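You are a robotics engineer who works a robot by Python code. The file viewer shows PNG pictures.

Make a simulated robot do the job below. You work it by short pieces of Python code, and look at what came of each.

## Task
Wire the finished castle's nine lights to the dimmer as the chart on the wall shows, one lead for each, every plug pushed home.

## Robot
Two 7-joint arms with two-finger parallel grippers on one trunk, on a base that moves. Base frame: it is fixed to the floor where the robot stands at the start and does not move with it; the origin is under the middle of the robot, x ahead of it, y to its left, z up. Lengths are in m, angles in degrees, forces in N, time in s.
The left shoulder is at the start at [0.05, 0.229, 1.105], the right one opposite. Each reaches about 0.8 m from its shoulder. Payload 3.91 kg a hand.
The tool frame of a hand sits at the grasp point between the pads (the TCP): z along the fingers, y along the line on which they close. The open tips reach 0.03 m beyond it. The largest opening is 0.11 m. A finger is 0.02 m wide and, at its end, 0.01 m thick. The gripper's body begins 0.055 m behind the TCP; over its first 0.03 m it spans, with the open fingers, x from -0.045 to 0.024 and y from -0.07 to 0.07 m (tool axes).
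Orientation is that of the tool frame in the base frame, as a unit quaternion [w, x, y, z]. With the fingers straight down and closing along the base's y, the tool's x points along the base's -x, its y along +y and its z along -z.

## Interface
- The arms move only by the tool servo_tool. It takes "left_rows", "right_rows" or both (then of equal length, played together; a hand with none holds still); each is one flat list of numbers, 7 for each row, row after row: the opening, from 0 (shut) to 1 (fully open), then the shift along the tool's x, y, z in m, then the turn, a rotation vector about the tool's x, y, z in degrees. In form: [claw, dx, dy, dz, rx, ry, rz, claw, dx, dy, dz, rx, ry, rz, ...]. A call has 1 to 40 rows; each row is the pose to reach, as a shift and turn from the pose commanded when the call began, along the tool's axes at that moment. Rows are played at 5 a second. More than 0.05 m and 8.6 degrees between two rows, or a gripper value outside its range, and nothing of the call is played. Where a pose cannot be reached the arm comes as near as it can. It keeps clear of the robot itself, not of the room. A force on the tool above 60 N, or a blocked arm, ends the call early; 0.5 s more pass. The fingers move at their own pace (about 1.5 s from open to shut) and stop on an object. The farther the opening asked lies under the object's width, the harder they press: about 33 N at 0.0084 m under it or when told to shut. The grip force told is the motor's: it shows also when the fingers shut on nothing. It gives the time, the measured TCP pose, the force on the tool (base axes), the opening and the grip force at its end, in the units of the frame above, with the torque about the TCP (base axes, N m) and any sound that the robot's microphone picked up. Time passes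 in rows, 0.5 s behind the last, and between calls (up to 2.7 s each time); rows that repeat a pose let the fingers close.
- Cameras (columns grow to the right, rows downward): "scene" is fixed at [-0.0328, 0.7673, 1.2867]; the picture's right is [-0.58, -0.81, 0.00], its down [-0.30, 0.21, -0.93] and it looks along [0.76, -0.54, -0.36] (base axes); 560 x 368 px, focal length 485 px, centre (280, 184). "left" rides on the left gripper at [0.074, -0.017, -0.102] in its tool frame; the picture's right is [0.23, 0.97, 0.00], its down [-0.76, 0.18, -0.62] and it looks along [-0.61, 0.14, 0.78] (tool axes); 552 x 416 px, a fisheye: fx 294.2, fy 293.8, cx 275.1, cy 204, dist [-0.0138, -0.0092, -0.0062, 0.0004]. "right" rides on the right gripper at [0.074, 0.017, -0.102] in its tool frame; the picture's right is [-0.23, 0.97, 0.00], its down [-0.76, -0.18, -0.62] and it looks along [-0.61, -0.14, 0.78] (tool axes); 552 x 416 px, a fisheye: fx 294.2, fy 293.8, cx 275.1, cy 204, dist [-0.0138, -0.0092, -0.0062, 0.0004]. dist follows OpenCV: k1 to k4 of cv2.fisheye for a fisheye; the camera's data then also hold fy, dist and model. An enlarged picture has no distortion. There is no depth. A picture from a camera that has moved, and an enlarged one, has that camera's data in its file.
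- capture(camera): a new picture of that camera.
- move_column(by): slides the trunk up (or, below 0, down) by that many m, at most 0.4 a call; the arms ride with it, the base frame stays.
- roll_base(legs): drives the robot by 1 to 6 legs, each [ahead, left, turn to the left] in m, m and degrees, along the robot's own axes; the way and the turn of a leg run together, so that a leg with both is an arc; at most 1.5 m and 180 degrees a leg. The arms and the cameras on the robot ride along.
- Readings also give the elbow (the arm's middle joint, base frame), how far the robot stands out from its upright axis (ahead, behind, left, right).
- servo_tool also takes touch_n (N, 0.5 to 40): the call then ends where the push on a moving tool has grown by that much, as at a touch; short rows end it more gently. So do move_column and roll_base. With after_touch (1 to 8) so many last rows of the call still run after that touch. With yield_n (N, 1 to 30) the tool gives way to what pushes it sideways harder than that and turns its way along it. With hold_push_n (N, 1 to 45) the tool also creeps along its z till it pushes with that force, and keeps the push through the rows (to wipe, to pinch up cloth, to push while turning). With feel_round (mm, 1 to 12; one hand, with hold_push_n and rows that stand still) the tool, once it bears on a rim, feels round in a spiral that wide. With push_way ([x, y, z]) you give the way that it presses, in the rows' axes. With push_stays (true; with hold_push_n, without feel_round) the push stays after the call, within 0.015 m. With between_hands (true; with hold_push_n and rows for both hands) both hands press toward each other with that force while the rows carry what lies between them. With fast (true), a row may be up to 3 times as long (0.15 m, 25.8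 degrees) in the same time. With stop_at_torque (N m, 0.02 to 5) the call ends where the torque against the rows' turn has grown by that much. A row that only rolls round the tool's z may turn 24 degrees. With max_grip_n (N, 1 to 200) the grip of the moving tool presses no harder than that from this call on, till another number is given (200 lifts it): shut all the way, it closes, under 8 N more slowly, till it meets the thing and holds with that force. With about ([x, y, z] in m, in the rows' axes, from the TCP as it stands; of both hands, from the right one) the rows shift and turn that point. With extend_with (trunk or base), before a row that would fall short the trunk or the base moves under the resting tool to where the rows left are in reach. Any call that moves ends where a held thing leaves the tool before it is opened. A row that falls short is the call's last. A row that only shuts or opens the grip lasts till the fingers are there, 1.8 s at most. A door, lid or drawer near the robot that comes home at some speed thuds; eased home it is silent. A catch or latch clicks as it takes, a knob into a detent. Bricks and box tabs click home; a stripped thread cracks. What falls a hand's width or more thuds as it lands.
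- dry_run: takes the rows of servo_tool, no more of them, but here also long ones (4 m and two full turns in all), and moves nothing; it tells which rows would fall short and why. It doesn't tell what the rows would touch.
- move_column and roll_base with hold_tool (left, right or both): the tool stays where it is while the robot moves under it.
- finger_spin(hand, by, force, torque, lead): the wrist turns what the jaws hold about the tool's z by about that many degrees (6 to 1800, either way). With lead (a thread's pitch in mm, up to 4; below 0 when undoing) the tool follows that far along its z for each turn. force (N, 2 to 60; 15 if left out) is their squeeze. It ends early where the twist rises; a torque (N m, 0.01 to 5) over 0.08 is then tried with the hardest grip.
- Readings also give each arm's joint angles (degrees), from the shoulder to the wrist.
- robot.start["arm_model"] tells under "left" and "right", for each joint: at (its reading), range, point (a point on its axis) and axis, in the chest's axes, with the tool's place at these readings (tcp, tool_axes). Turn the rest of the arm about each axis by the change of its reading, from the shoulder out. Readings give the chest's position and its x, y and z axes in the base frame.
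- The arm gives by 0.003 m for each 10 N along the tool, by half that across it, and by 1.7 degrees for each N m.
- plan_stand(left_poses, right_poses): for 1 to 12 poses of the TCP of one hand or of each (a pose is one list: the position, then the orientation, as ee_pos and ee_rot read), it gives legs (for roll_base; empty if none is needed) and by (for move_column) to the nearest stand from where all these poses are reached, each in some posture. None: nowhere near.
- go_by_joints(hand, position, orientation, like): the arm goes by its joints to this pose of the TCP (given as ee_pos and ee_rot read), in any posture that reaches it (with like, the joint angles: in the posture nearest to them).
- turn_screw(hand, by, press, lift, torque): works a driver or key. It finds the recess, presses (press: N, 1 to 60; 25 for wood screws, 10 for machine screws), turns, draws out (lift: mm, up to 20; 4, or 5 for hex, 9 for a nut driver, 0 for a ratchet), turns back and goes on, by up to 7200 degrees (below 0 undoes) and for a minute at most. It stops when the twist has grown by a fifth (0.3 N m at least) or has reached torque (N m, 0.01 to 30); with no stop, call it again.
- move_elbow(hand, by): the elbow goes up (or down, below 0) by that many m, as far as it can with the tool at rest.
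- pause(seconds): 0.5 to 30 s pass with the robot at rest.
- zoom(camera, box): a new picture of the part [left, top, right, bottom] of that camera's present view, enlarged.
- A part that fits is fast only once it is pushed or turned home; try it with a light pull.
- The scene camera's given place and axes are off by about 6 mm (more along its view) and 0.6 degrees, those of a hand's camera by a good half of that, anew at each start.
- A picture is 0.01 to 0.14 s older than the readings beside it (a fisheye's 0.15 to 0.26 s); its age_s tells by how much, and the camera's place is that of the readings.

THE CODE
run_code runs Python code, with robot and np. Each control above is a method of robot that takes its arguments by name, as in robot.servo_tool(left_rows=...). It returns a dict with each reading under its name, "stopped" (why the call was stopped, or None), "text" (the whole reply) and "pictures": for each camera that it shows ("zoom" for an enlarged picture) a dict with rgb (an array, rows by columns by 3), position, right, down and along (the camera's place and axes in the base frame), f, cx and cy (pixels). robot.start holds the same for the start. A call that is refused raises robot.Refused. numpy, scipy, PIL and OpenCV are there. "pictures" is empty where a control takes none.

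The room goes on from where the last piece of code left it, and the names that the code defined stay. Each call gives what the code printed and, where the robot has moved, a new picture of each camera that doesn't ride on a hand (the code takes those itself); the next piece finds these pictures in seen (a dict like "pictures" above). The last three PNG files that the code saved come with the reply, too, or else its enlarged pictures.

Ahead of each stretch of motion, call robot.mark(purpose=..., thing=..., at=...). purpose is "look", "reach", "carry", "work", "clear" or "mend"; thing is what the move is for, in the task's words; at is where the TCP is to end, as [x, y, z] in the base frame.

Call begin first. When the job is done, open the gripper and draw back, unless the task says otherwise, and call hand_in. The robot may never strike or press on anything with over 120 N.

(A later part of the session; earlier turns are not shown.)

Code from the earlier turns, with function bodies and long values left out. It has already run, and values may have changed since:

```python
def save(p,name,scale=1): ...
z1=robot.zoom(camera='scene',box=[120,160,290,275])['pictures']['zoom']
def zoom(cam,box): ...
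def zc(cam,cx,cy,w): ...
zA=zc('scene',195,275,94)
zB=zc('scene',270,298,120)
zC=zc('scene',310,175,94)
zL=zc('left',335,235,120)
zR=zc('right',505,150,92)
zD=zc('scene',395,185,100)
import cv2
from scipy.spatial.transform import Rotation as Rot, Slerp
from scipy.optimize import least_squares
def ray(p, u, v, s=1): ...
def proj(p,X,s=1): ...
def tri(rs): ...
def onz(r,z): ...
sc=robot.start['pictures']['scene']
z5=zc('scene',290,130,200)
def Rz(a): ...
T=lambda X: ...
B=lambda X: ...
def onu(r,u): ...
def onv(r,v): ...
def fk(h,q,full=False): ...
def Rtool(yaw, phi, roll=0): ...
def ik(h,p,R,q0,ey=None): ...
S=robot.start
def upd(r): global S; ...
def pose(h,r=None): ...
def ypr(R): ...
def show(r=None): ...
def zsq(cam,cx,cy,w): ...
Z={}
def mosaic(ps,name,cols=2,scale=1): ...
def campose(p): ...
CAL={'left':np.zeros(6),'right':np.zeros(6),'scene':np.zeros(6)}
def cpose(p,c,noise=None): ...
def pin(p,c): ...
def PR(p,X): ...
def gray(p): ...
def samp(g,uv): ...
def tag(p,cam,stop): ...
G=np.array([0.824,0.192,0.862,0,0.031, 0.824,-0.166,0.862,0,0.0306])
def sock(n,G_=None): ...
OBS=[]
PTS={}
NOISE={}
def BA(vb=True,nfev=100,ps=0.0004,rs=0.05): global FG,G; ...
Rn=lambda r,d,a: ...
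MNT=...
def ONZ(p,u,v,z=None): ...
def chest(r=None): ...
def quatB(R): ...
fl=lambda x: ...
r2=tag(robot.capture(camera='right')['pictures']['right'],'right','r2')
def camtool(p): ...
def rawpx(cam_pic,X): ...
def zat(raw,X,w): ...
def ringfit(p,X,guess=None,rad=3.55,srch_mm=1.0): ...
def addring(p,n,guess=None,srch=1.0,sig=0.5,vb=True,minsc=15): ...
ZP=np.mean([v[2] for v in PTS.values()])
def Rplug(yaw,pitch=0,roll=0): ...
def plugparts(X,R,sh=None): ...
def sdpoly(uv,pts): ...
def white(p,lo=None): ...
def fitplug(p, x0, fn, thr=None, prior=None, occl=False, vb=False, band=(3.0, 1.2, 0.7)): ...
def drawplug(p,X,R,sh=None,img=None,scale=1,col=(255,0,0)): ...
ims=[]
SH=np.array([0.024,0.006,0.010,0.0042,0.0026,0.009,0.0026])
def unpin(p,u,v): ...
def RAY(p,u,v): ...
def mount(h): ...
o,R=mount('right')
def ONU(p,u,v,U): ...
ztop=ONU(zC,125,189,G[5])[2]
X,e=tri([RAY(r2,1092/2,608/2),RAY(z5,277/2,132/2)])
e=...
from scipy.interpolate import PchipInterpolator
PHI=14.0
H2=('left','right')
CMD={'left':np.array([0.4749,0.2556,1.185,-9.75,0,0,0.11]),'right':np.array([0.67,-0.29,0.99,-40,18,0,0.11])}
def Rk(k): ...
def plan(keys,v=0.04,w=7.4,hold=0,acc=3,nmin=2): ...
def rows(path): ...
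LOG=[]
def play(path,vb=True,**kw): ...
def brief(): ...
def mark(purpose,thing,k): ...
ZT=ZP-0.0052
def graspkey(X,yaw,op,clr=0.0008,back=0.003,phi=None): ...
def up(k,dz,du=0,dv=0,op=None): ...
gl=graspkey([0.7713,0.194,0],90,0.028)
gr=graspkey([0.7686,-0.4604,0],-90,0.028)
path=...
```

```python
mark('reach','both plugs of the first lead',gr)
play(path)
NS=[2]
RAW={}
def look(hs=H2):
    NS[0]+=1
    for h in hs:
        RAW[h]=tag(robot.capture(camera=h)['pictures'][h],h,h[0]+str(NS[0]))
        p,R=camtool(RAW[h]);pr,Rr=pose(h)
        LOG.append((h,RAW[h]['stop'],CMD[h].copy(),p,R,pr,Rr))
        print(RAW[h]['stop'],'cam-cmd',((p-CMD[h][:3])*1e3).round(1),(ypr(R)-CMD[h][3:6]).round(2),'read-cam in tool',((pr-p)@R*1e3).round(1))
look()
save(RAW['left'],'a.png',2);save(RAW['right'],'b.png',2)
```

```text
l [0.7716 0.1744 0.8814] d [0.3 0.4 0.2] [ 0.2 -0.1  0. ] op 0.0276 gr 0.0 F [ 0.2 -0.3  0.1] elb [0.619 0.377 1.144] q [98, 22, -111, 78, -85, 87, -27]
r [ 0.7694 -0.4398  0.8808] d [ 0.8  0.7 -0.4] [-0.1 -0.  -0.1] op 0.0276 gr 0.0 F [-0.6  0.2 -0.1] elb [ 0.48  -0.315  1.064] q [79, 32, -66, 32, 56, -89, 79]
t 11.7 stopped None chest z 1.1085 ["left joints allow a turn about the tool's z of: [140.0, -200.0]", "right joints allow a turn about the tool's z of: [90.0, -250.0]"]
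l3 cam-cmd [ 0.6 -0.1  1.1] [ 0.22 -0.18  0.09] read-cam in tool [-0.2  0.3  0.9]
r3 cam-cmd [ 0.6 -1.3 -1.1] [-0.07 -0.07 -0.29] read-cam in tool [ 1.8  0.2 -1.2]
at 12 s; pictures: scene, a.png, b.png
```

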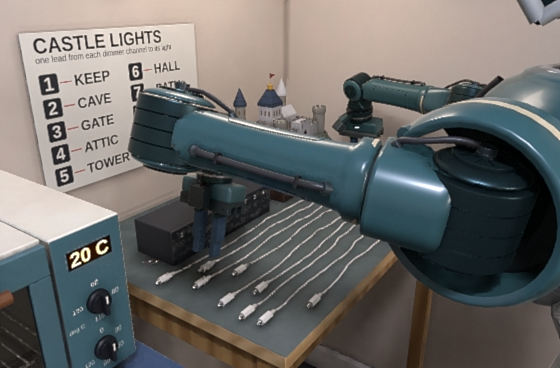

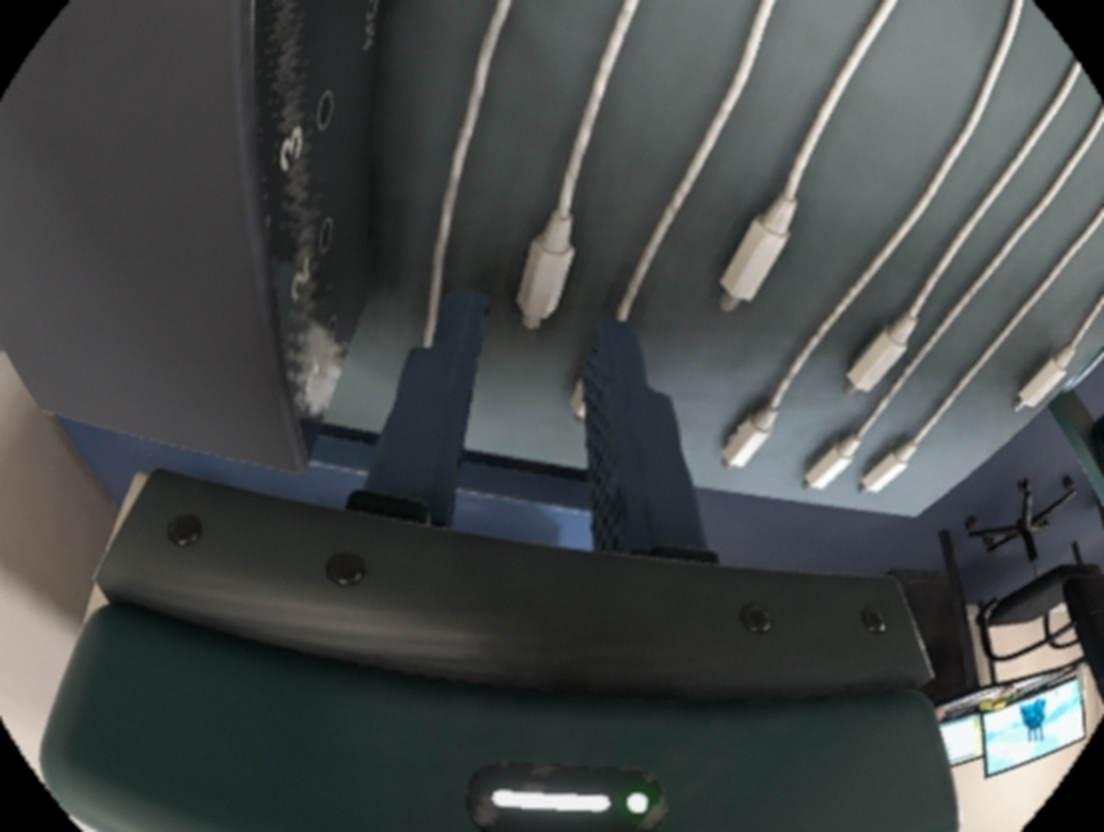

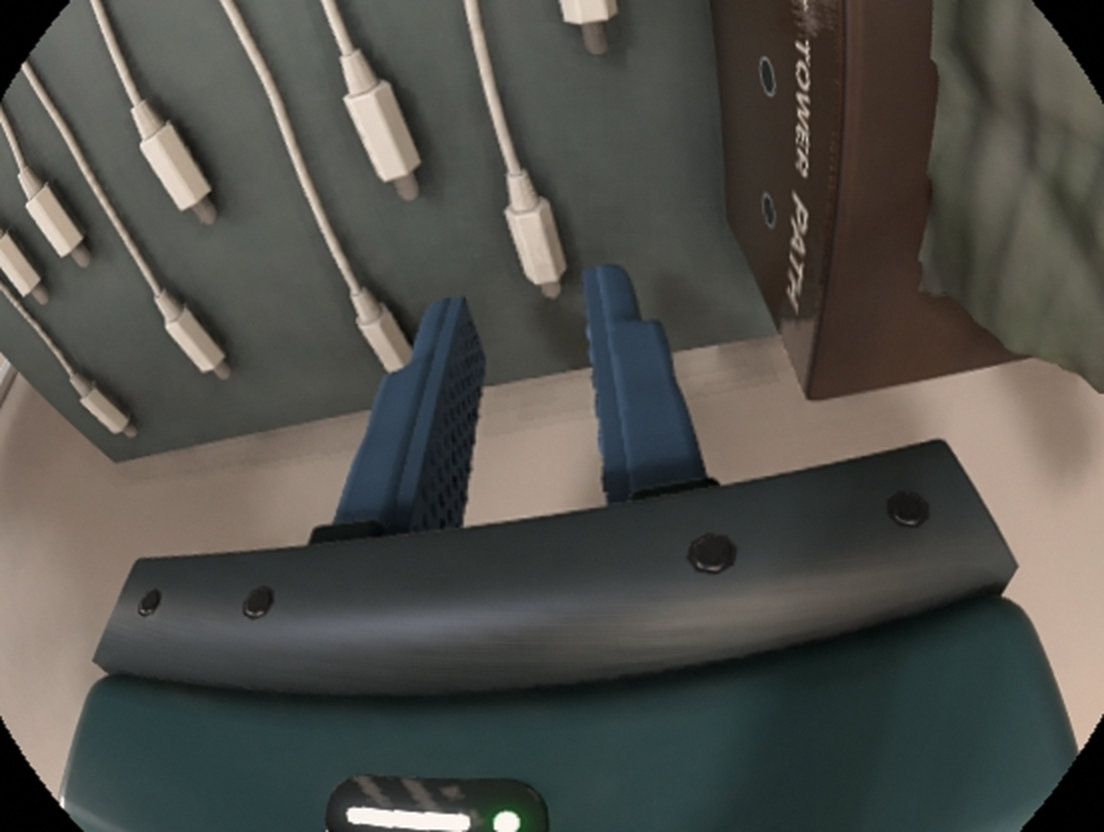

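```python
PL={}
for i in range(9):
    PL[('L',i)]=[PTS[('S',i)]+[-0.0005,0.033,0],90.0]; PL[('R',i)]=[PTS[('RS',i)]+[-0.0005,-0.036,0],-90.0]
for k in PL: PL[k][0][2]=ZP
def fittable(p,k,band=(3.0,1.2,0.7),occl=False):
    X0,yaw=PL[k];X0=np.r_[X0[:2],ZP]
    fn=lambda x:(X0+[x[0]*1e-3,x[1]*1e-3,0],Rplug(np.radians(yaw+x[2])),None)
    x,e=fitplug(p,np.zeros(3),fn,band=band,occl=occl); X,R,_=fn(x); return X,yaw+x[2],e,x
def addplug(p,k,sig=0.7,img=None):
    X,yaw,e,x=fittable(p,k); R=Rplug(np.radians(yaw))
    OBS.append((p,'pt',('S',k[0],k[1]),PR(p,X-0.012*R[:,0])[0],sig))
    if img is not None: drawplug(p,X,R,img=img)
    return x.round(1).tolist(),round(e,2)
OBS[:]=[o for o in OBS if o[1]!='pt'];PTS_old=dict(PTS);PTS.clear()
L3={k:zat(RAW['left'],PL[('L',k)][0]-[0,0.012,0],90) for k in (1,3,4,5,6,7,8)}
R3={k:zat(RAW['right'],PL[('R',k)][0]+[0,0.012,0],100) for k in (1,2,4,5,6,8)}
jobs=[(Z['l1_plug'],[('L',i) for i in range(9)]),(Z['r1_plug'],[('L',i) for i in (0,2,4,5,6,7,8)]),(zL,[('L',i) for i in (0,1,2,3,4,5,8)]),(zR,[('L',i) for i in range(9)]),
(zA,[('L',i) for i in (0,1,2)]),(zB,[('L',i) for i in (3,4,5,6,7,8)]),(zD,[('R',i) for i in range(1,9)]),(zC,[('R',0)]),(Z['r1_rpl'],[('R',i) for i in (5,6,7,8)]),(Z['r2_p1'],[('R',i) for i in range(5)]),(Z['r2_p2'],[('R',i) for i in range(5,9)])]
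jobs+=[(p,[('L',k)]) for k,p in L3.items()]+[(p,[('R',k)]) for k,p in R3.items()]
ims=[]
for p,ks in jobs:
    img=p['rgb'].copy(); print(p['stop'],[(k[1],addplug(p,k,0.6 if p['stop'] not in('l3','r3') else 1.5,img)) for k in ks]); ims.append(cv2.resize(img,None,fx=.66,fy=.66,interpolation=cv2.INTER_AREA))
mosaic(ims[:11],'a.png',4);mosaic(ims[11:],'b.png',4)
```

```text
l1 [(0, ([0.4, 0.9, -1.4], 0.32)), (1, ([-0.1, 1.0, -0.7], 0.29)), (2, ([-0.2, 1.0, -0.1], 0.28)), (3, ([-0.2, 0.7, -0.4], 0.29)), (4, ([-1.0, 1.2, 1.0], 0.28)), (5, ([-0.4, 0.7, -0.2], 0.28)), (6, ([-0.3, 1.3, 0.4], 0.27)), (7, ([-0.6, 1.2, 0.1], 0.25)), (8, ([-1.0, 0.6, 1.2], 0.28))]
r1 [(0, ([2.6, 1.7, -1.0], 0.32)), (2, ([1.9, 2.0, -0.3], 0.3)), (4, ([1.2, 2.0, 0.7], 0.28)), (5, ([1.7, 2.3, -0.3], 0.28)), (6, ([1.9, 2.1, -0.0], 0.27)), (7, ([1.5, 2.0, -0.1], 0.25)), (8, ([1.1, 2.4, 1.0], 0.24))]
l0 [(0, ([5.6, 2.5, -2.8], 0.34)), (1, ([5.2, 2.5, -3.0], 0.41)), (2, ([5.0, 2.6, -2.5], 0.39)), (3, ([4.6, 2.2, -2.4], 0.4)), (4, ([3.6, 2.7, -0.8], 0.36)), (5, ([3.9, 2.4, -1.7], 0.34)), (8, ([2.1, 2.1, 1.0], 0.26))]
r0 [(0, ([2.6, 1.5, -0.6], 0.4)), (1, ([4.9, 2.9, -6.1], 0.43)), (2, ([5.5, 3.7, -5.9], 0.42)), (3, ([4.4, 2.8, -4.7], 0.45)), (4, ([3.5, 3.4, -2.9], 0.42)), (5, ([2.7, 2.9, -2.0], 0.39)), (6, ([3.2, 3.5, -1.6], 0.36)), (7, ([2.1, 2.8, -0.9], 0.33)), (8, ([1.1, 3.3, 0.8], 0.31))]
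None [(0, ([1.9, 2.1, -1.3], 0.3)), (1, ([1.7, 2.2, -1.4], 0.39)), (2, ([2.2, 1.9, -1.4], 0.45))]
None [(3, ([2.2, 1.6, -1.1], 0.43)), (4, ([2.2, 1.5, -0.9], 0.42)), (5, ([2.4, 1.7, -1.1], 0.41)), (6, ([2.6, 1.7, -0.7], 0.38)), (7, ([2.1, 1.4, -0.6], 0.34)), (8, ([1.4, 1.1, 1.0], 0.33))]
None [(1, ([2.1, -1.4, 0.4], 0.42)), (2, ([1.7, -0.7, 0.2], 0.42)), (3, ([3.3, -9.8, 2.0], 0.5)), (4, ([2.1, -0.1, 1.4], 0.37)), (5, ([1.1, -0.7, 0.2], 0.35)), (6, ([1.3, -0.7, 0.3], 0.33)), (7, ([1.1, -0.7, 0.2], 0.31)), (8, ([1.9, -2.4, 0.9], 0.45))]
None [(0, ([0.3, 1.4, -0.8], 0.27))]
r1 [(5, ([2.1, 2.3, -0.2], 0.23)), (6, ([2.1, 1.9, 0.1], 0.23)), (7, ([1.9, 2.0, -0.1], 0.24)), (8, ([3.0, 2.3, 1.2], 0.22))]
r2 [(0, ([-0.5, -0.0, -0.4], 0.24)), (1, ([0.2, -1.4, -0.1], 0.23)), (2, ([-0.2, -0.5, -0.3], 0.23)), (3, ([-0.8, 0.6, -0.3], 0.22)), (4, ([0.1, -0.0, 0.4], 0.2))]
r2 [(5, ([-1.3, -0.4, -0.7], 0.22)), (6, ([-0.9, -0.2, -0.3], 0.21)), (7, ([-1.3, -0.0, -0.5], 0.22)), (8, ([-0.9, -0.0, 1.0], 0.23))]
l3 [(1, ([-0.4, 3.2, -0.2], 0.24))]
l3 [(3, ([-2.2, 2.8, -0.6], 0.28))]
l3 [(4, ([-4.7, 6.9, -4.3], 0.61))]
l3 [(5, ([-5.3, 4.8, 1.6], 0.48))]
l3 [(6, ([-7.1, 9.8, -1.3], 0.39))]
l3 [(7, ([-3.9, 6.1, -29.0], 0.4))]
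l3 [(8, ([-11.3, 3.8, 0.8], 0.5))]
r3 [(1, ([3.6, 1.5, -0.2], 0.25))]
r3 [(2, ([2.8, 2.4, -0.4], 0.28))]
r3 [(4, ([2.1, 3.0, 0.9], 0.39))]
r3 [(5, ([-0.7, 2.1, -2.6], 0.46))]
r3 [(6, ([-1.0, 2.9, -0.3], 0.47))]
r3 [(8, ([-3.0, 4.9, -1.8], 0.48))]
at 12 s; pictures: a.png, b.png
```

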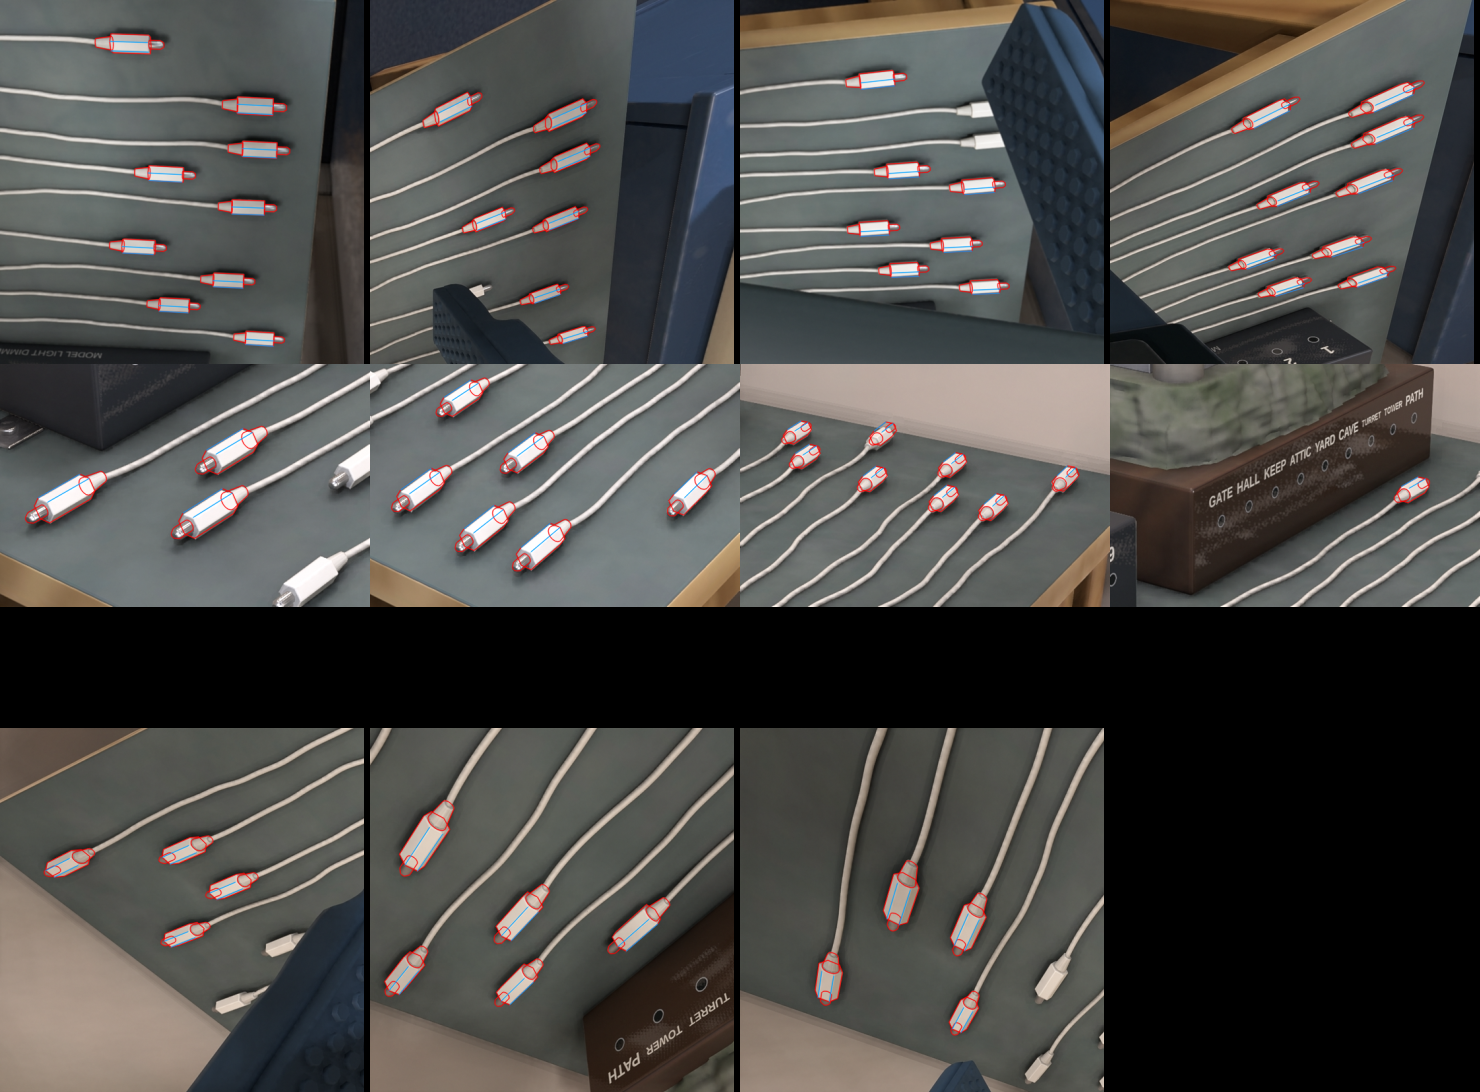

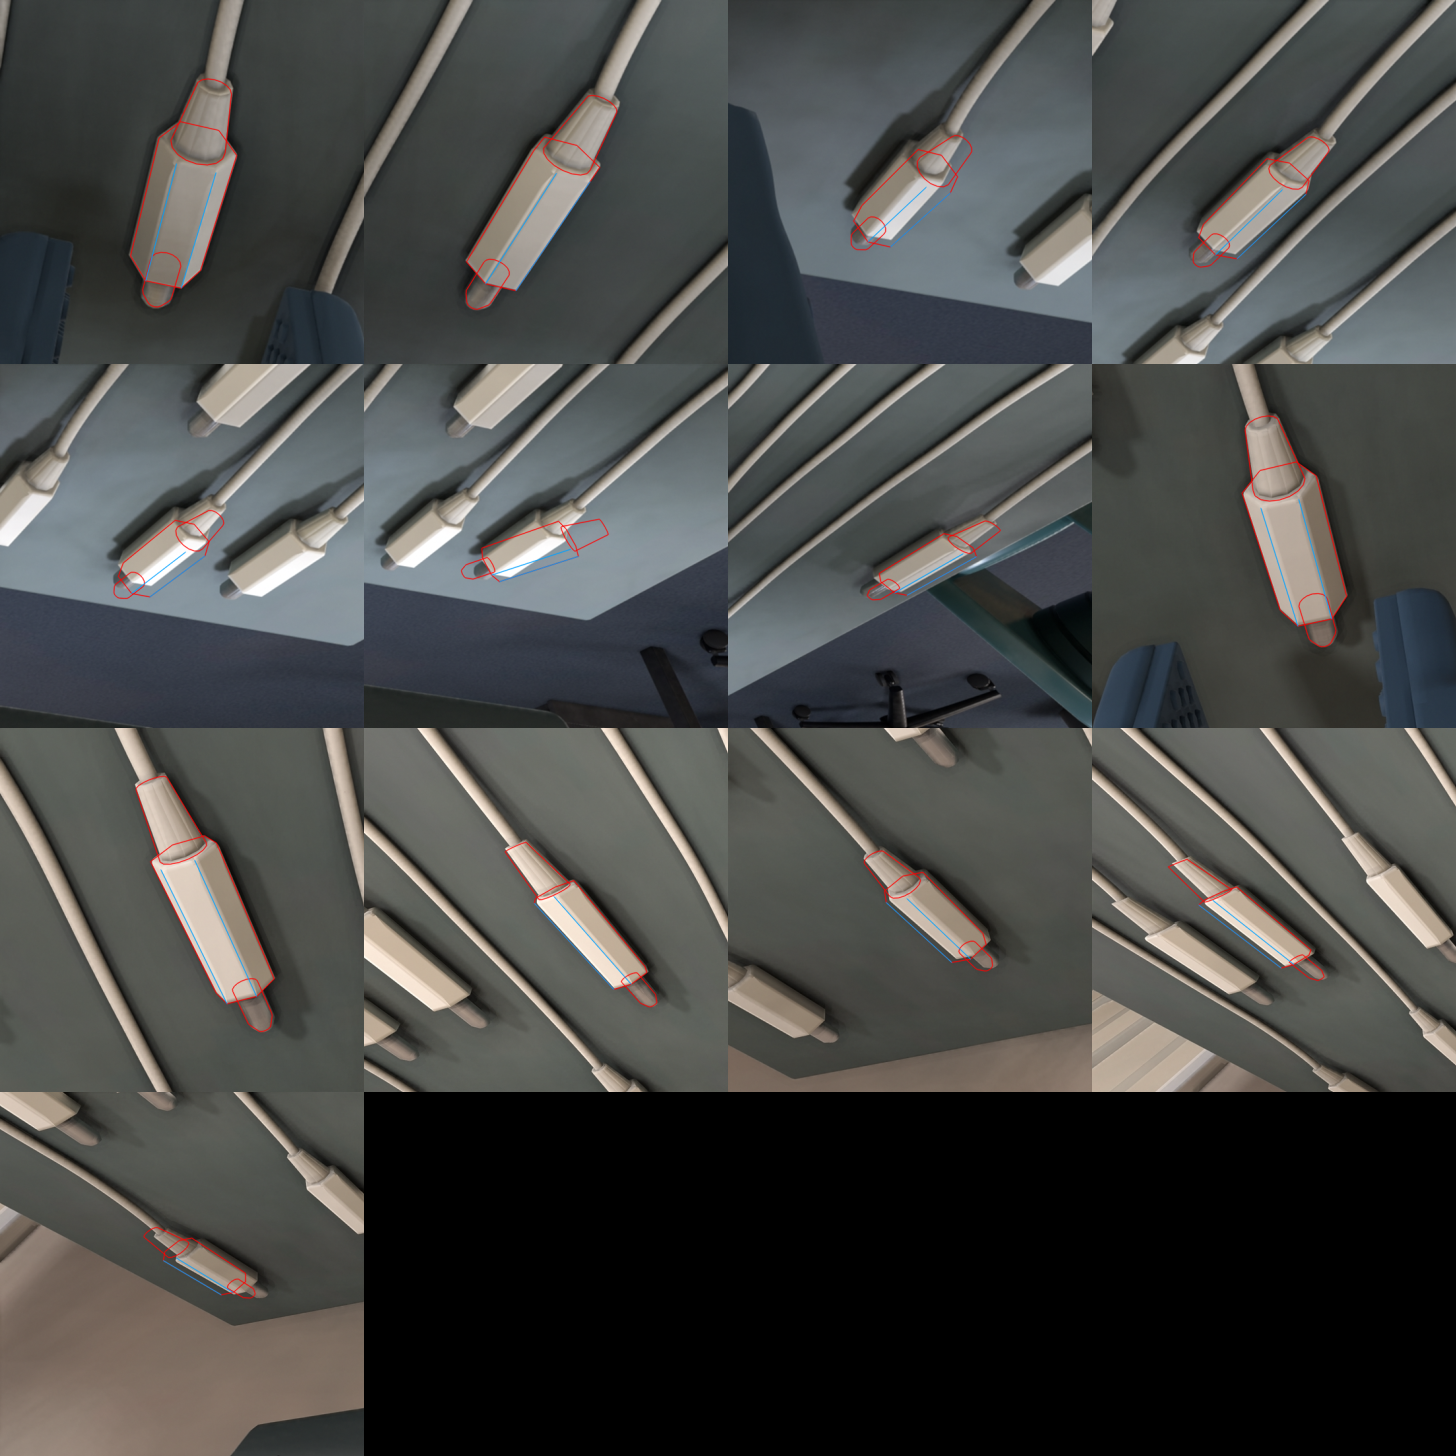

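```python
ims=[]
for p,k in [(R3[4],('R',4)),(L3[4],('L',4)),(R3[6],('R',6)),(L3[3],('L',3))]:
    X,yaw,e,x=fittable(p,k);img=drawplug(p,X,Rplug(np.radians(yaw)),scale=2);c=(PR(p,X-0.014*Rplug(np.radians(yaw))[:,0])[0]*2).astype(int)
    img=cv2.copyMakeBorder(img,350,350,350,350,0);ims.append(img[c[1]:c[1]+700,c[0]:c[0]+700])
mosaic(ims,'a.png')
```

```text
at 12 s; pictures: a.png
```

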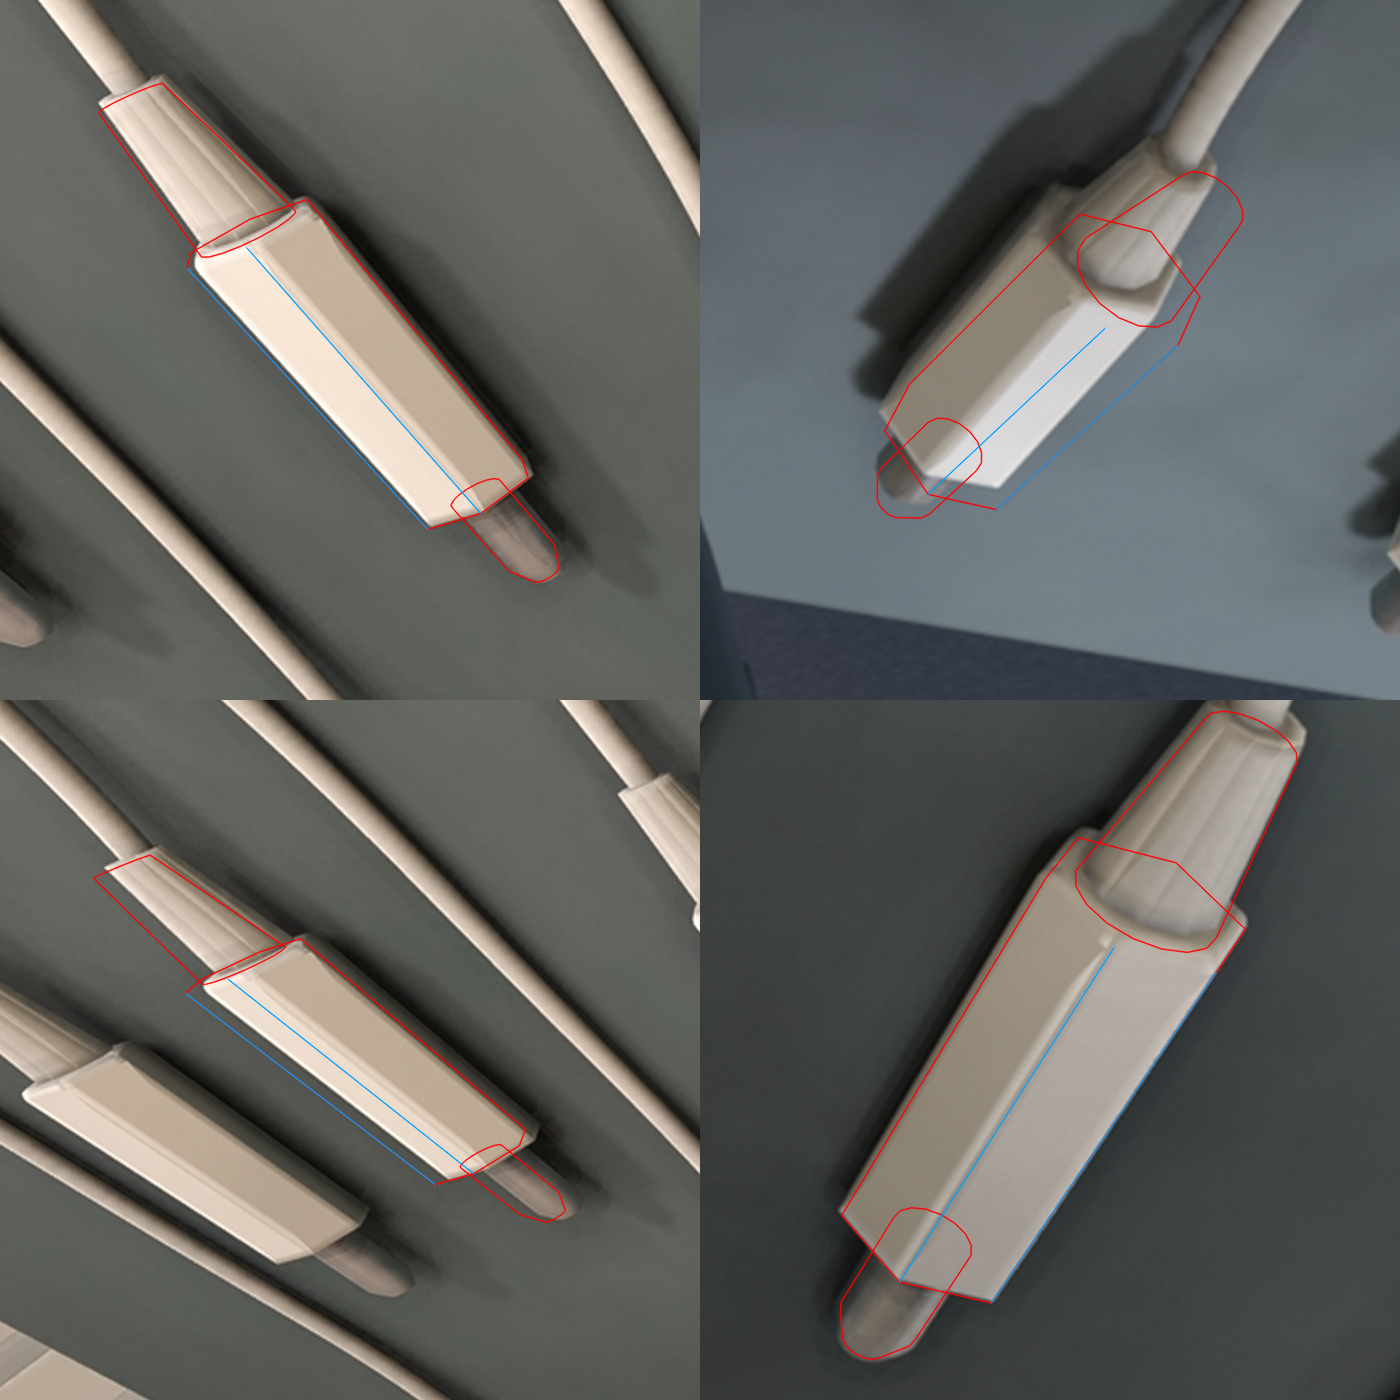

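```python
def white(p):
    g=p['rgb'].astype(float); return g[...,0]+1.5*np.clip(g[...,0]-g[...,1],-20,12)
UPPER=[True]
_pp=plugparts
def plugparts(X,R,sh=None):
    a=_pp(X,R,sh)
    if UPPER[0]:
        b=a[0].copy(); b[[4,5]]=b[[3,0]]; b[[10,11]]=b[[9,6]]; a[0]=b
    return a
OBS[:]=[o for o in OBS if o[1]!='pt'];PTS.clear()
ims=[]
for p,ks in jobs:
    if p is zD: ks=[k for k in ks if k[1] not in (3,8)]
    img=p['rgb'].copy(); print(p['stop'],[(k[1],addplug(p,k,0.7 if p['stop'] not in('l3','r3') else 1.5,img)) for k in ks]); ims.append(cv2.resize(img,None,fx=.66,fy=.66,interpolation=cv2.INTER_AREA))
mosaic(ims[11:],'b.png',4)
for h,ns in (('left',(3,)),('right',('TOWER','PATH'))):
    for n in ns:
        p=zat(RAW[h],sock(n),70);addring(p,n,srch=5,sig=1.5)
BA(ps=0.0008,rs=0.12)
for k,v in PTS.items(): print(k,v)
```

```text
l1 [(0, ([-0.6, 0.9, 0.1], 0.34)), (1, ([-0.9, 1.1, 0.7], 0.35)), (2, ([-0.7, 1.1, 0.5], 0.3)), (3, ([-0.7, 1.0, 0.5], 0.31)), (4, ([-1.1, 1.2, 1.1], 0.29)), (5, ([-0.4, 1.0, -0.2], 0.25)), (6, ([-0.4, 1.2, 0.4], 0.26)), (7, ([-0.6, 1.1, 0.1], 0.25)), (8, ([-1.0, 0.8, 1.2], 0.25))]
r1 [(0, ([2.0, 1.4, -0.2], 0.35)), (2, ([1.8, 1.7, 0.1], 0.3)), (4, ([1.2, 1.9, 0.8], 0.27)), (5, ([1.7, 2.2, -0.2], 0.26)), (6, ([1.9, 2.0, 0.0], 0.25)), (7, ([1.5, 1.9, -0.1], 0.23)), (8, ([1.1, 2.2, 1.0], 0.22))]
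l0 [(0, ([3.4, 2.3, 0.4], 0.37)), (1, ([2.8, 2.3, 0.6], 0.35)), (2, ([2.9, 2.3, 0.6], 0.36)), (3, ([2.7, 2.1, 0.5], 0.36)), (4, ([1.9, 2.5, 1.7], 0.35)), (5, ([2.5, 2.2, 0.3], 0.35)), (8, ([1.3, 1.9, 1.9], 0.33))]
r0 [(0, ([1.6, 0.7, 0.3], 0.34)), (1, ([0.9, 1.3, 0.8], 0.34)), (2, ([1.3, 1.4, 0.6], 0.33)), (3, ([0.9, 1.5, 0.6], 0.33)), (4, ([0.8, 1.7, 1.5], 0.32)), (5, ([1.2, 1.9, 0.3], 0.32)), (6, ([1.5, 1.9, 0.7], 0.33)), (7, ([1.2, 1.9, 0.3], 0.3)), (8, ([0.5, 2.1, 1.7], 0.32))]
None [(0, ([1.1, 2.3, 0.1], 0.32)), (1, ([0.7, 2.6, 0.6], 0.31)), (2, ([1.0, 2.5, 0.4], 0.31))]
None [(3, ([1.1, 2.1, 0.4], 0.34)), (4, ([0.9, 2.3, 1.1], 0.31)), (5, ([1.5, 2.2, 0.1], 0.32)), (6, ([1.7, 2.1, 0.4], 0.32)), (7, ([1.5, 2.0, 0.2], 0.32)), (8, ([1.0, 1.9, 1.7], 0.31))]
None [(1, ([0.9, 0.3, -0.9], 0.34)), (2, ([0.6, 0.9, -0.9], 0.32)), (4, ([1.3, 1.0, 0.3], 0.3)), (5, ([0.4, 0.4, -0.9], 0.31)), (6, ([0.7, 0.3, -0.5], 0.28)), (7, ([0.6, 0.1, -0.7], 0.3))]
None [(0, ([-0.1, 2.1, -1.3], 0.31))]
r1 [(5, ([2.1, 2.4, -0.2], 0.25)), (6, ([2.1, 2.1, 0.1], 0.24)), (7, ([1.9, 2.2, -0.2], 0.24)), (8, ([3.0, 2.6, 1.2], 0.25))]
r2 [(0, ([-0.9, 0.1, -1.2], 0.27)), (1, ([0.0, -1.3, -0.5], 0.25)), (2, ([-0.3, -0.5, -0.3], 0.23)), (3, ([-0.8, 0.7, -0.3], 0.25)), (4, ([0.1, 0.1, 0.4], 0.24))]
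r2 [(5, ([-1.2, -0.2, -0.6], 0.27)), (6, ([-0.9, -0.1, -0.3], 0.25)), (7, ([-1.3, 0.2, -0.5], 0.24)), (8, ([-0.9, 0.2, 1.0], 0.25))]
l3 [(1, ([-0.4, 3.1, -0.2], 0.31))]
l3 [(3, ([-2.0, 2.6, -0.7], 0.31))]
l3 [(4, ([-3.3, 4.5, -0.2], 0.4))]
l3 [(5, ([-3.4, 3.4, -1.5], 0.36))]
l3 [(6, ([-3.6, 4.5, -1.1], 0.4))]
l3 [(7, ([-4.7, 4.4, -1.4], 0.42))]
l3 [(8, ([-6.7, 2.9, -0.2], 0.36))]
r3 [(1, ([3.7, 1.6, -0.2], 0.21))]
r3 [(2, ([2.9, 2.4, -0.3], 0.23))]
r3 [(4, ([2.7, 3.1, 1.1], 0.3))]
r3 [(5, ([1.7, 2.6, 0.3], 0.36))]
r3 [(6, ([1.4, 2.9, 0.6], 0.35))]
r3 [(8, ([2.2, 3.0, 2.4], 0.39))]
left l3 3 [318.2 340.5] off [ 6.5 23. ] 3.68 58.0
right r3 TOWER [284.  272.8] off [ 41.4 -44.6] 3.92 63.8
right r3 PATH [290.9 271.1] off [ 41.6 -30.7] 3.85 62.4
cost 26.618199075594987 345 5
left [ 3.94 -3.85 -2.48] [ 0.14 -0.32  0.15] sd [0.33 0.51 0.7 ] [0.1  0.1  0.08]
right [4.   0.52 5.78] [0.22 0.25 0.03] sd [0.26 0.48 0.68] [0.09 0.08 0.07]
scene [-2.66  7.69  1.17] [ 0.25 -0.03 -0.17] sd [1.14 1.11 1.25] [0.05 0.06 0.07]
G [ 0.8264  0.1851  0.859  -0.0019  0.0311  0.8257 -0.1758  0.8588 -0.0027  0.0311] sd mm [0.64 0.52 0.91 1.45 0.04 0.56 0.51 0.91 1.38 0.05]
FG [0.0097 0.001  0.0297]
[('s', None, 'sock', 0.2), ('s', None, 'sock', 0.1), ('r', 'r0', 'sock', 0.2), ('l', 'l1', 'sock', 0.2), ('r', 'r1', 'sock', 0.2), ('r', 'r1', 'sock', 0.1), ('l', 'l1', 'fing', 0.3), ('l', 'l1', 'fing', 0.4), ('r', 'r1', 'fing', 0.6), ('r', 'r1', 'fing', 0.3), ('r', 'r2', 'sock', 0.1), ('r', 'r2', 'sock', 0.2), ('l', 'l1', 'pt', 0.3), ('r', 'r1', 'pt', 0.2), ('l', 'l0', 'pt', 0.2), ('r', 'r0', 'pt', 0.2), ('s', None, 'pt', 0.1), ('s', None, 'pt', 0.1), ('s', None, 'pt', 0.1), ('s', None, 'pt', 0.2), ('r', 'r1', 'pt', 0.1), ('r', 'r2', 'pt', 0.1), ('r', 'r2', 'pt', 0.2), ('l', 'l3', 'pt', 0.1), ('l', 'l3',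 'pt', 0.2), ('l', 'l3', 'pt', 0.3), ('l', 'l3', 'pt', 0.2), ('l', 'l3', 'pt', 0.1), ('l', 'l3', 'pt', 0.1), ('l', 'l3', 'pt', 0.2), ('r', 'r3', 'pt', 0.2), ('r', 'r3', 'pt', 0.1), ('r', 'r3', 'pt', 0.1), ('r', 'r3', 'pt', 0.1), ('r', 'r3', 'pt', 0.1), ('r', 'r3', 'pt', 0.2), ('l', 'l3', 'sock', 0.1), ('r', 'r3', 'sock', 0.3), ('r', 'r3', 'sock', 0.4)]
{'l0': [0.02, -0.09, -0.3, -0.03, 0.1, -0.06], 'l1': [-0.14, -0.27, 0.15, 0.03, -0.08, 0.0], 'l3': [0.76, 0.33, -1.33, -0.04, -0.09, -0.05], 'r0': [0.35, -0.31, -0.22, -0.11, -0.02, 0.01], 'r1': [-1.09, -0.67, 1.14, -0.06, 0.04, -0.11], 'r2': [0.87, 1.07, 0.61, 0.18, -0.1, 0.17], 'r3': [-0.79, -0.14, 0.15, -0.0, 0.09, -0.06]}
('S', 'L', 0) [0.8048 0.2532 0.8251]
('S', 'L', 1) [0.7723 0.1824 0.8252]
('S', 'L', 2) [0.7445 0.2265 0.8252]
('S', 'L', 3) [0.7156 0.1576 0.8254]
('S', 'L', 4) [0.6759 0.2407 0.8253]
('S', 'L', 5) [0.6515 0.1815 0.8254]
('S', 'L', 6) [0.6287 0.2475 0.8253]
('S', 'L', 7) [0.5967 0.2435 0.8253]
('S', 'L', 8) [0.5592 0.1635 0.8253]
('S', 'R', 0) [ 0.7973 -0.3741  0.8252]
('S', 'R', 1) [ 0.771  -0.4452  0.8251]
('S', 'R', 2) [ 0.743  -0.401   0.8251]
('S', 'R', 3) [ 0.715  -0.47    0.8252]
('S', 'R', 4) [ 0.6843 -0.3868  0.8252]
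('S', 'R', 5) [ 0.6485 -0.4462  0.8251]
('S', 'R', 6) [ 0.629  -0.38    0.8252]
('S', 'R', 7) [ 0.5953 -0.3841  0.8252]
('S', 'R', 8) [ 0.5726 -0.4644  0.8251]
at 12 s; pictures: b.png
```

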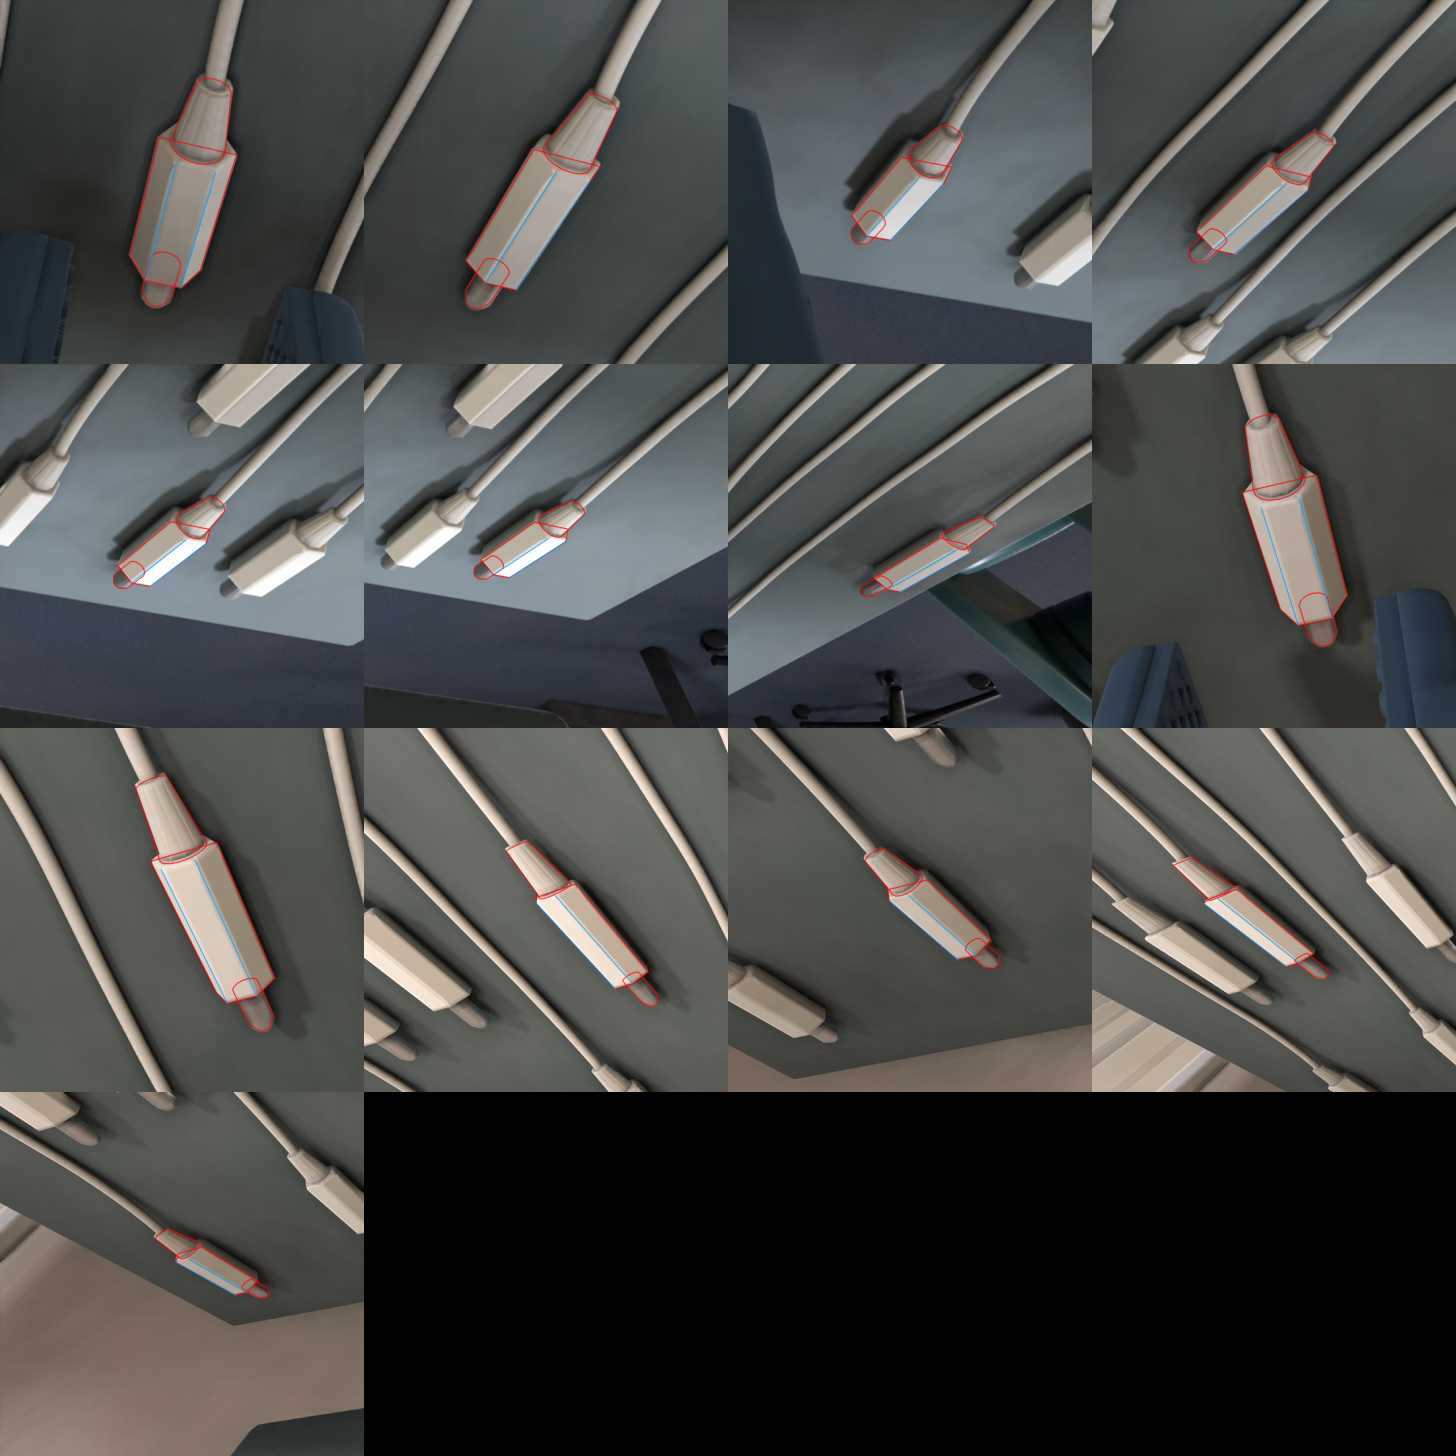

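```python
ZP=np.mean([v[2] for v in PTS.values()]);ZT=ZP-0.0052
YAW={('L',i):90+a for i,a in enumerate([0.1,0.4,0.4,0.3,1.1,0,0.4,0.1,1.4])};YAW.update({('R',i):-90+a for i,a in enumerate([-1,-0.3,-0.3,-0.3,0.6,-0.3,0,-0.3,1.2])})
for k in PL:
    PL[k]=[PTS[('S',)+k]+0.012*Rplug(np.radians(YAW[k]))[:,0],YAW[k]]
OFF={}
for h in H2:
    p,R=camtool(RAW[h]);n=NOISE[RAW[h]['stop']];m=MNT[h][0]
    R2=Rot.from_rotvec(n[3:]).as_matrix()@R;p2=p+R@m+n[:3]-R2@m
    OFF[h]=p2-CMD[h][:3];print(h,OFF[h]*1e3,ypr(R2)-CMD[h][3:6])
g={h:graspkey(*PL[(h[0].upper(),1)],0.028,clr=0.0006) for h in H2}
for h in H2: g[h][:3]-=OFF[h]
print(g)
path=plan({h:[g[h]] for h in H2},v=0.015,acc=2)
for h in H2:
    k=g[h].copy();k[6]=0;path[h]=np.vstack([path[h],g[h],k])
mark('reach','both plugs of the first lead',g['right'])
play(path)
look()
def inhandzoom(h,w=110):
    p,R=camtool(RAW[h]);return zat(RAW[h],p+R@[-0.002,0,0.027],w)
ih={h:inhandzoom(h) for h in H2}
mosaic([ih['left'],ih['right']],'a.png');save(zc('scene',205,262,94),'b.png',2)
```

```text
left [ 1.6062  0.1961 -0.3735] [ 0.1662 -0.2218 -0.0066]
right [-0.4267 -1.4563 -0.9127] [-0.1249 -0.0608 -0.3775]
{'left': array([ 0.7708,  0.1743,  0.8525, 90.4   , 14.    ,  0.    ,  0.028 ]), 'right': array([  0.7714,  -0.4358,   0.8531, -90.3   ,  14.    ,   0.    ,   0.028 ])}
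l [0.7715 0.1747 0.8527] d [0.7 0.4 0.2] [-0.1 -0.3  0. ] op 0.0104 gr 32.9 F [-0.8  0.6 -0.1] elb [0.622 0.372 1.127] q [95, 22, -112, 77, -87, 84, -26]
r [ 0.7715 -0.435   0.8521] d [ 0.   0.8 -1. ] [ 0.2 -0.  -0.3] op 0.0108 gr 32.6 F [ 0.1 -0.7  0.4] elb [ 0.485 -0.308  1.053] q [77, 29, -66, 28, 56, -86, 78]
t 13.3 stopped None chest z 1.1085 ["left joints allow a turn about the tool's z of: [140.0, -200.0]", "right joints allow a turn about the tool's z of: [90.0, -250.0]"]
l4 cam-cmd [ 0.8 -0.1  0.9] [-0.03 -0.03  0.04] read-cam in tool [-0.3  0.1  0.8]
r4 cam-cmd [ 1.4 -0.4 -1.5] [ 0.23 -0.11 -0.29] read-cam in tool [ 1.  -1.3 -0.8]
at 13 s; pictures: scene, a.png, b.png
```

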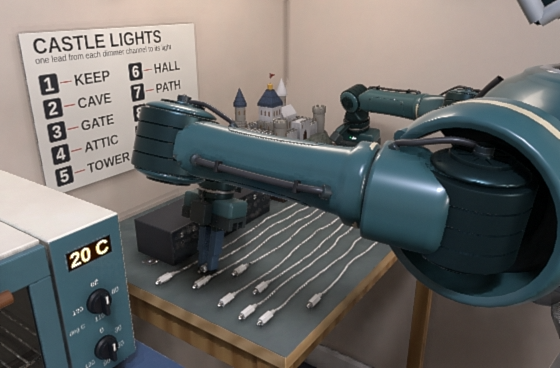

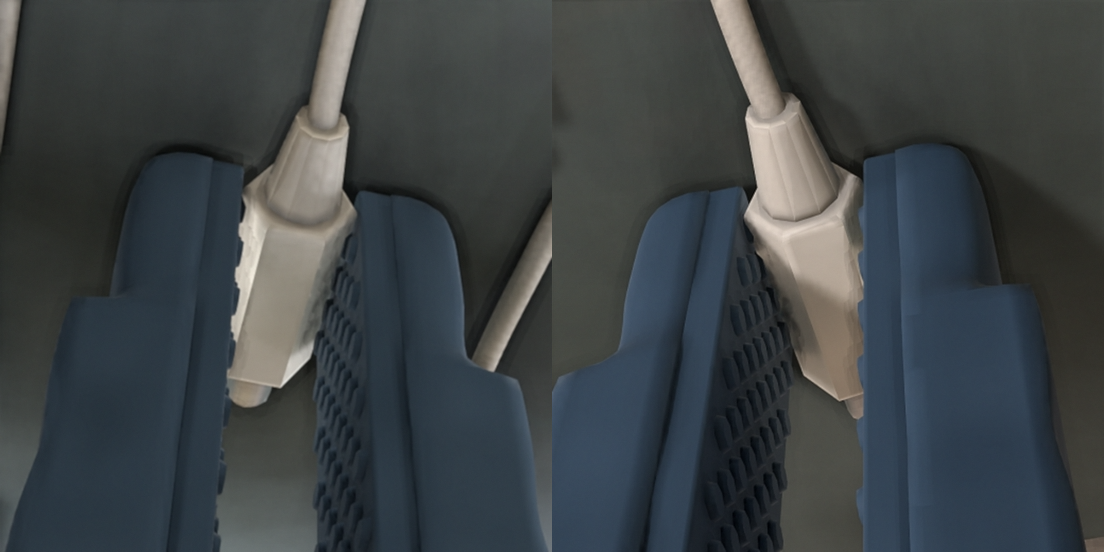

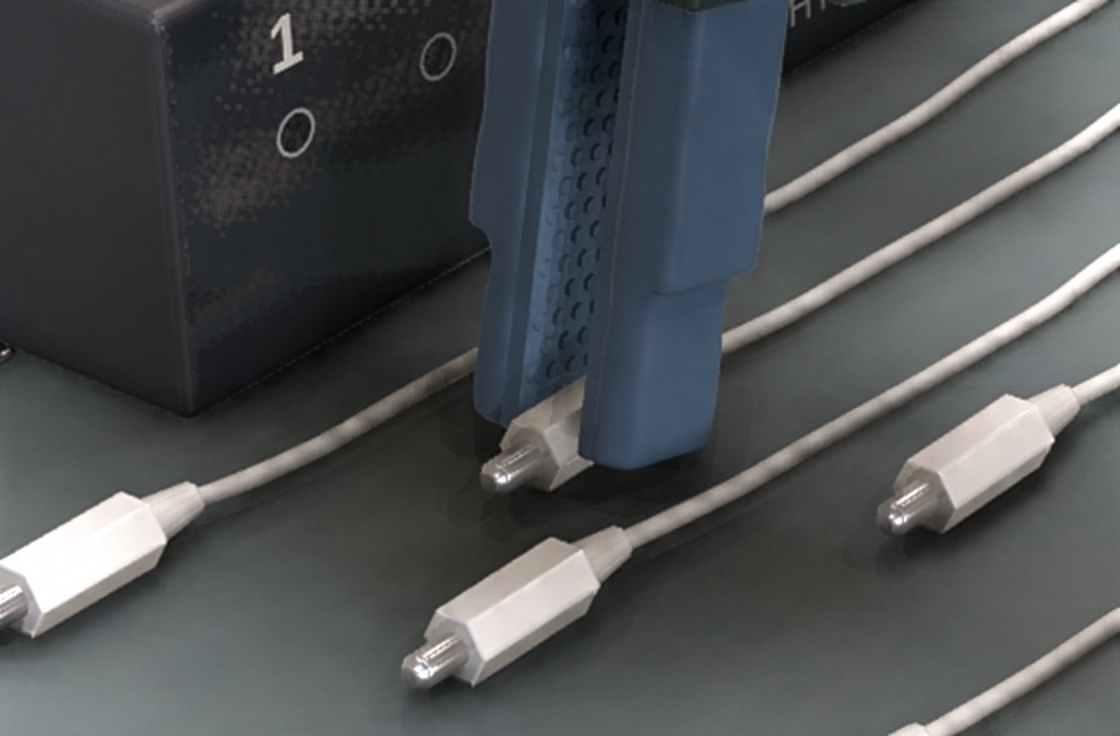

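```python
ih0={h:ih[h] for h in H2}
GR={h:CMD[h].copy() for h in H2}
kl=[np.r_[0.768,0.170,0.885,87,PHI,0,0],np.r_[0.70,0.11,0.99,25,PHI,0,0]]
kr=[np.r_[0.768,-0.429,0.885,-87,PHI,0,0],np.r_[0.70,-0.30,0.99,-25,PHI,0,0]]
mark('carry','lead for channel 4 and ATTIC',np.r_[sock('ATTIC')+[-0.036,0,0.027]])
play(plan({'left':kl,'right':kr}))
look()
save(RAW['left'],'a.png',2);save(RAW['right'],'b.png',2)
ih={h:inhandzoom(h) for h in H2}
mosaic([ih['left'],ih['right']],'c.png')
```

```text
l [0.6999 0.1099 0.992 ] d [-0.1 -0.1  2. ] [ 0.2  0.1 -0. ] op 0.0104 gr 32.7 F [ 0.   0.3 -0.2] elb [0.605 0.388 1.206] q [110, 24, -102, 100, -86, 88, -70]
r [ 0.6992 -0.2995  0.9902] d [-0.8  0.5  0.2] [ 0.1 -0.1  0.1] op 0.0108 gr 32.5 F [-0.5  0.1 -0.4] elb [ 0.392 -0.391  1.083] q [79, 53, -63, 92, 73, -99, 49]
t 16.1 stopped None chest z 1.1112 ["left joints allow a turn about the tool's z of: [100.0, -240.0]", "right joints allow a turn about the tool's z of: [130.0, -220.0]"]
l5 cam-cmd [-0.5 -0.4  0.7] [ 0.12 -0.03  0.04] read-cam in tool [-0.8  0.  -1.2]
r5 cam-cmd [ 0.6  1.9 -1.4] [ 0.09 -0.11  0.13] read-cam in tool [ 0.3 -1.9 -1.7]
at 16 s; pictures: scene, a.png, b.png, c.png
```

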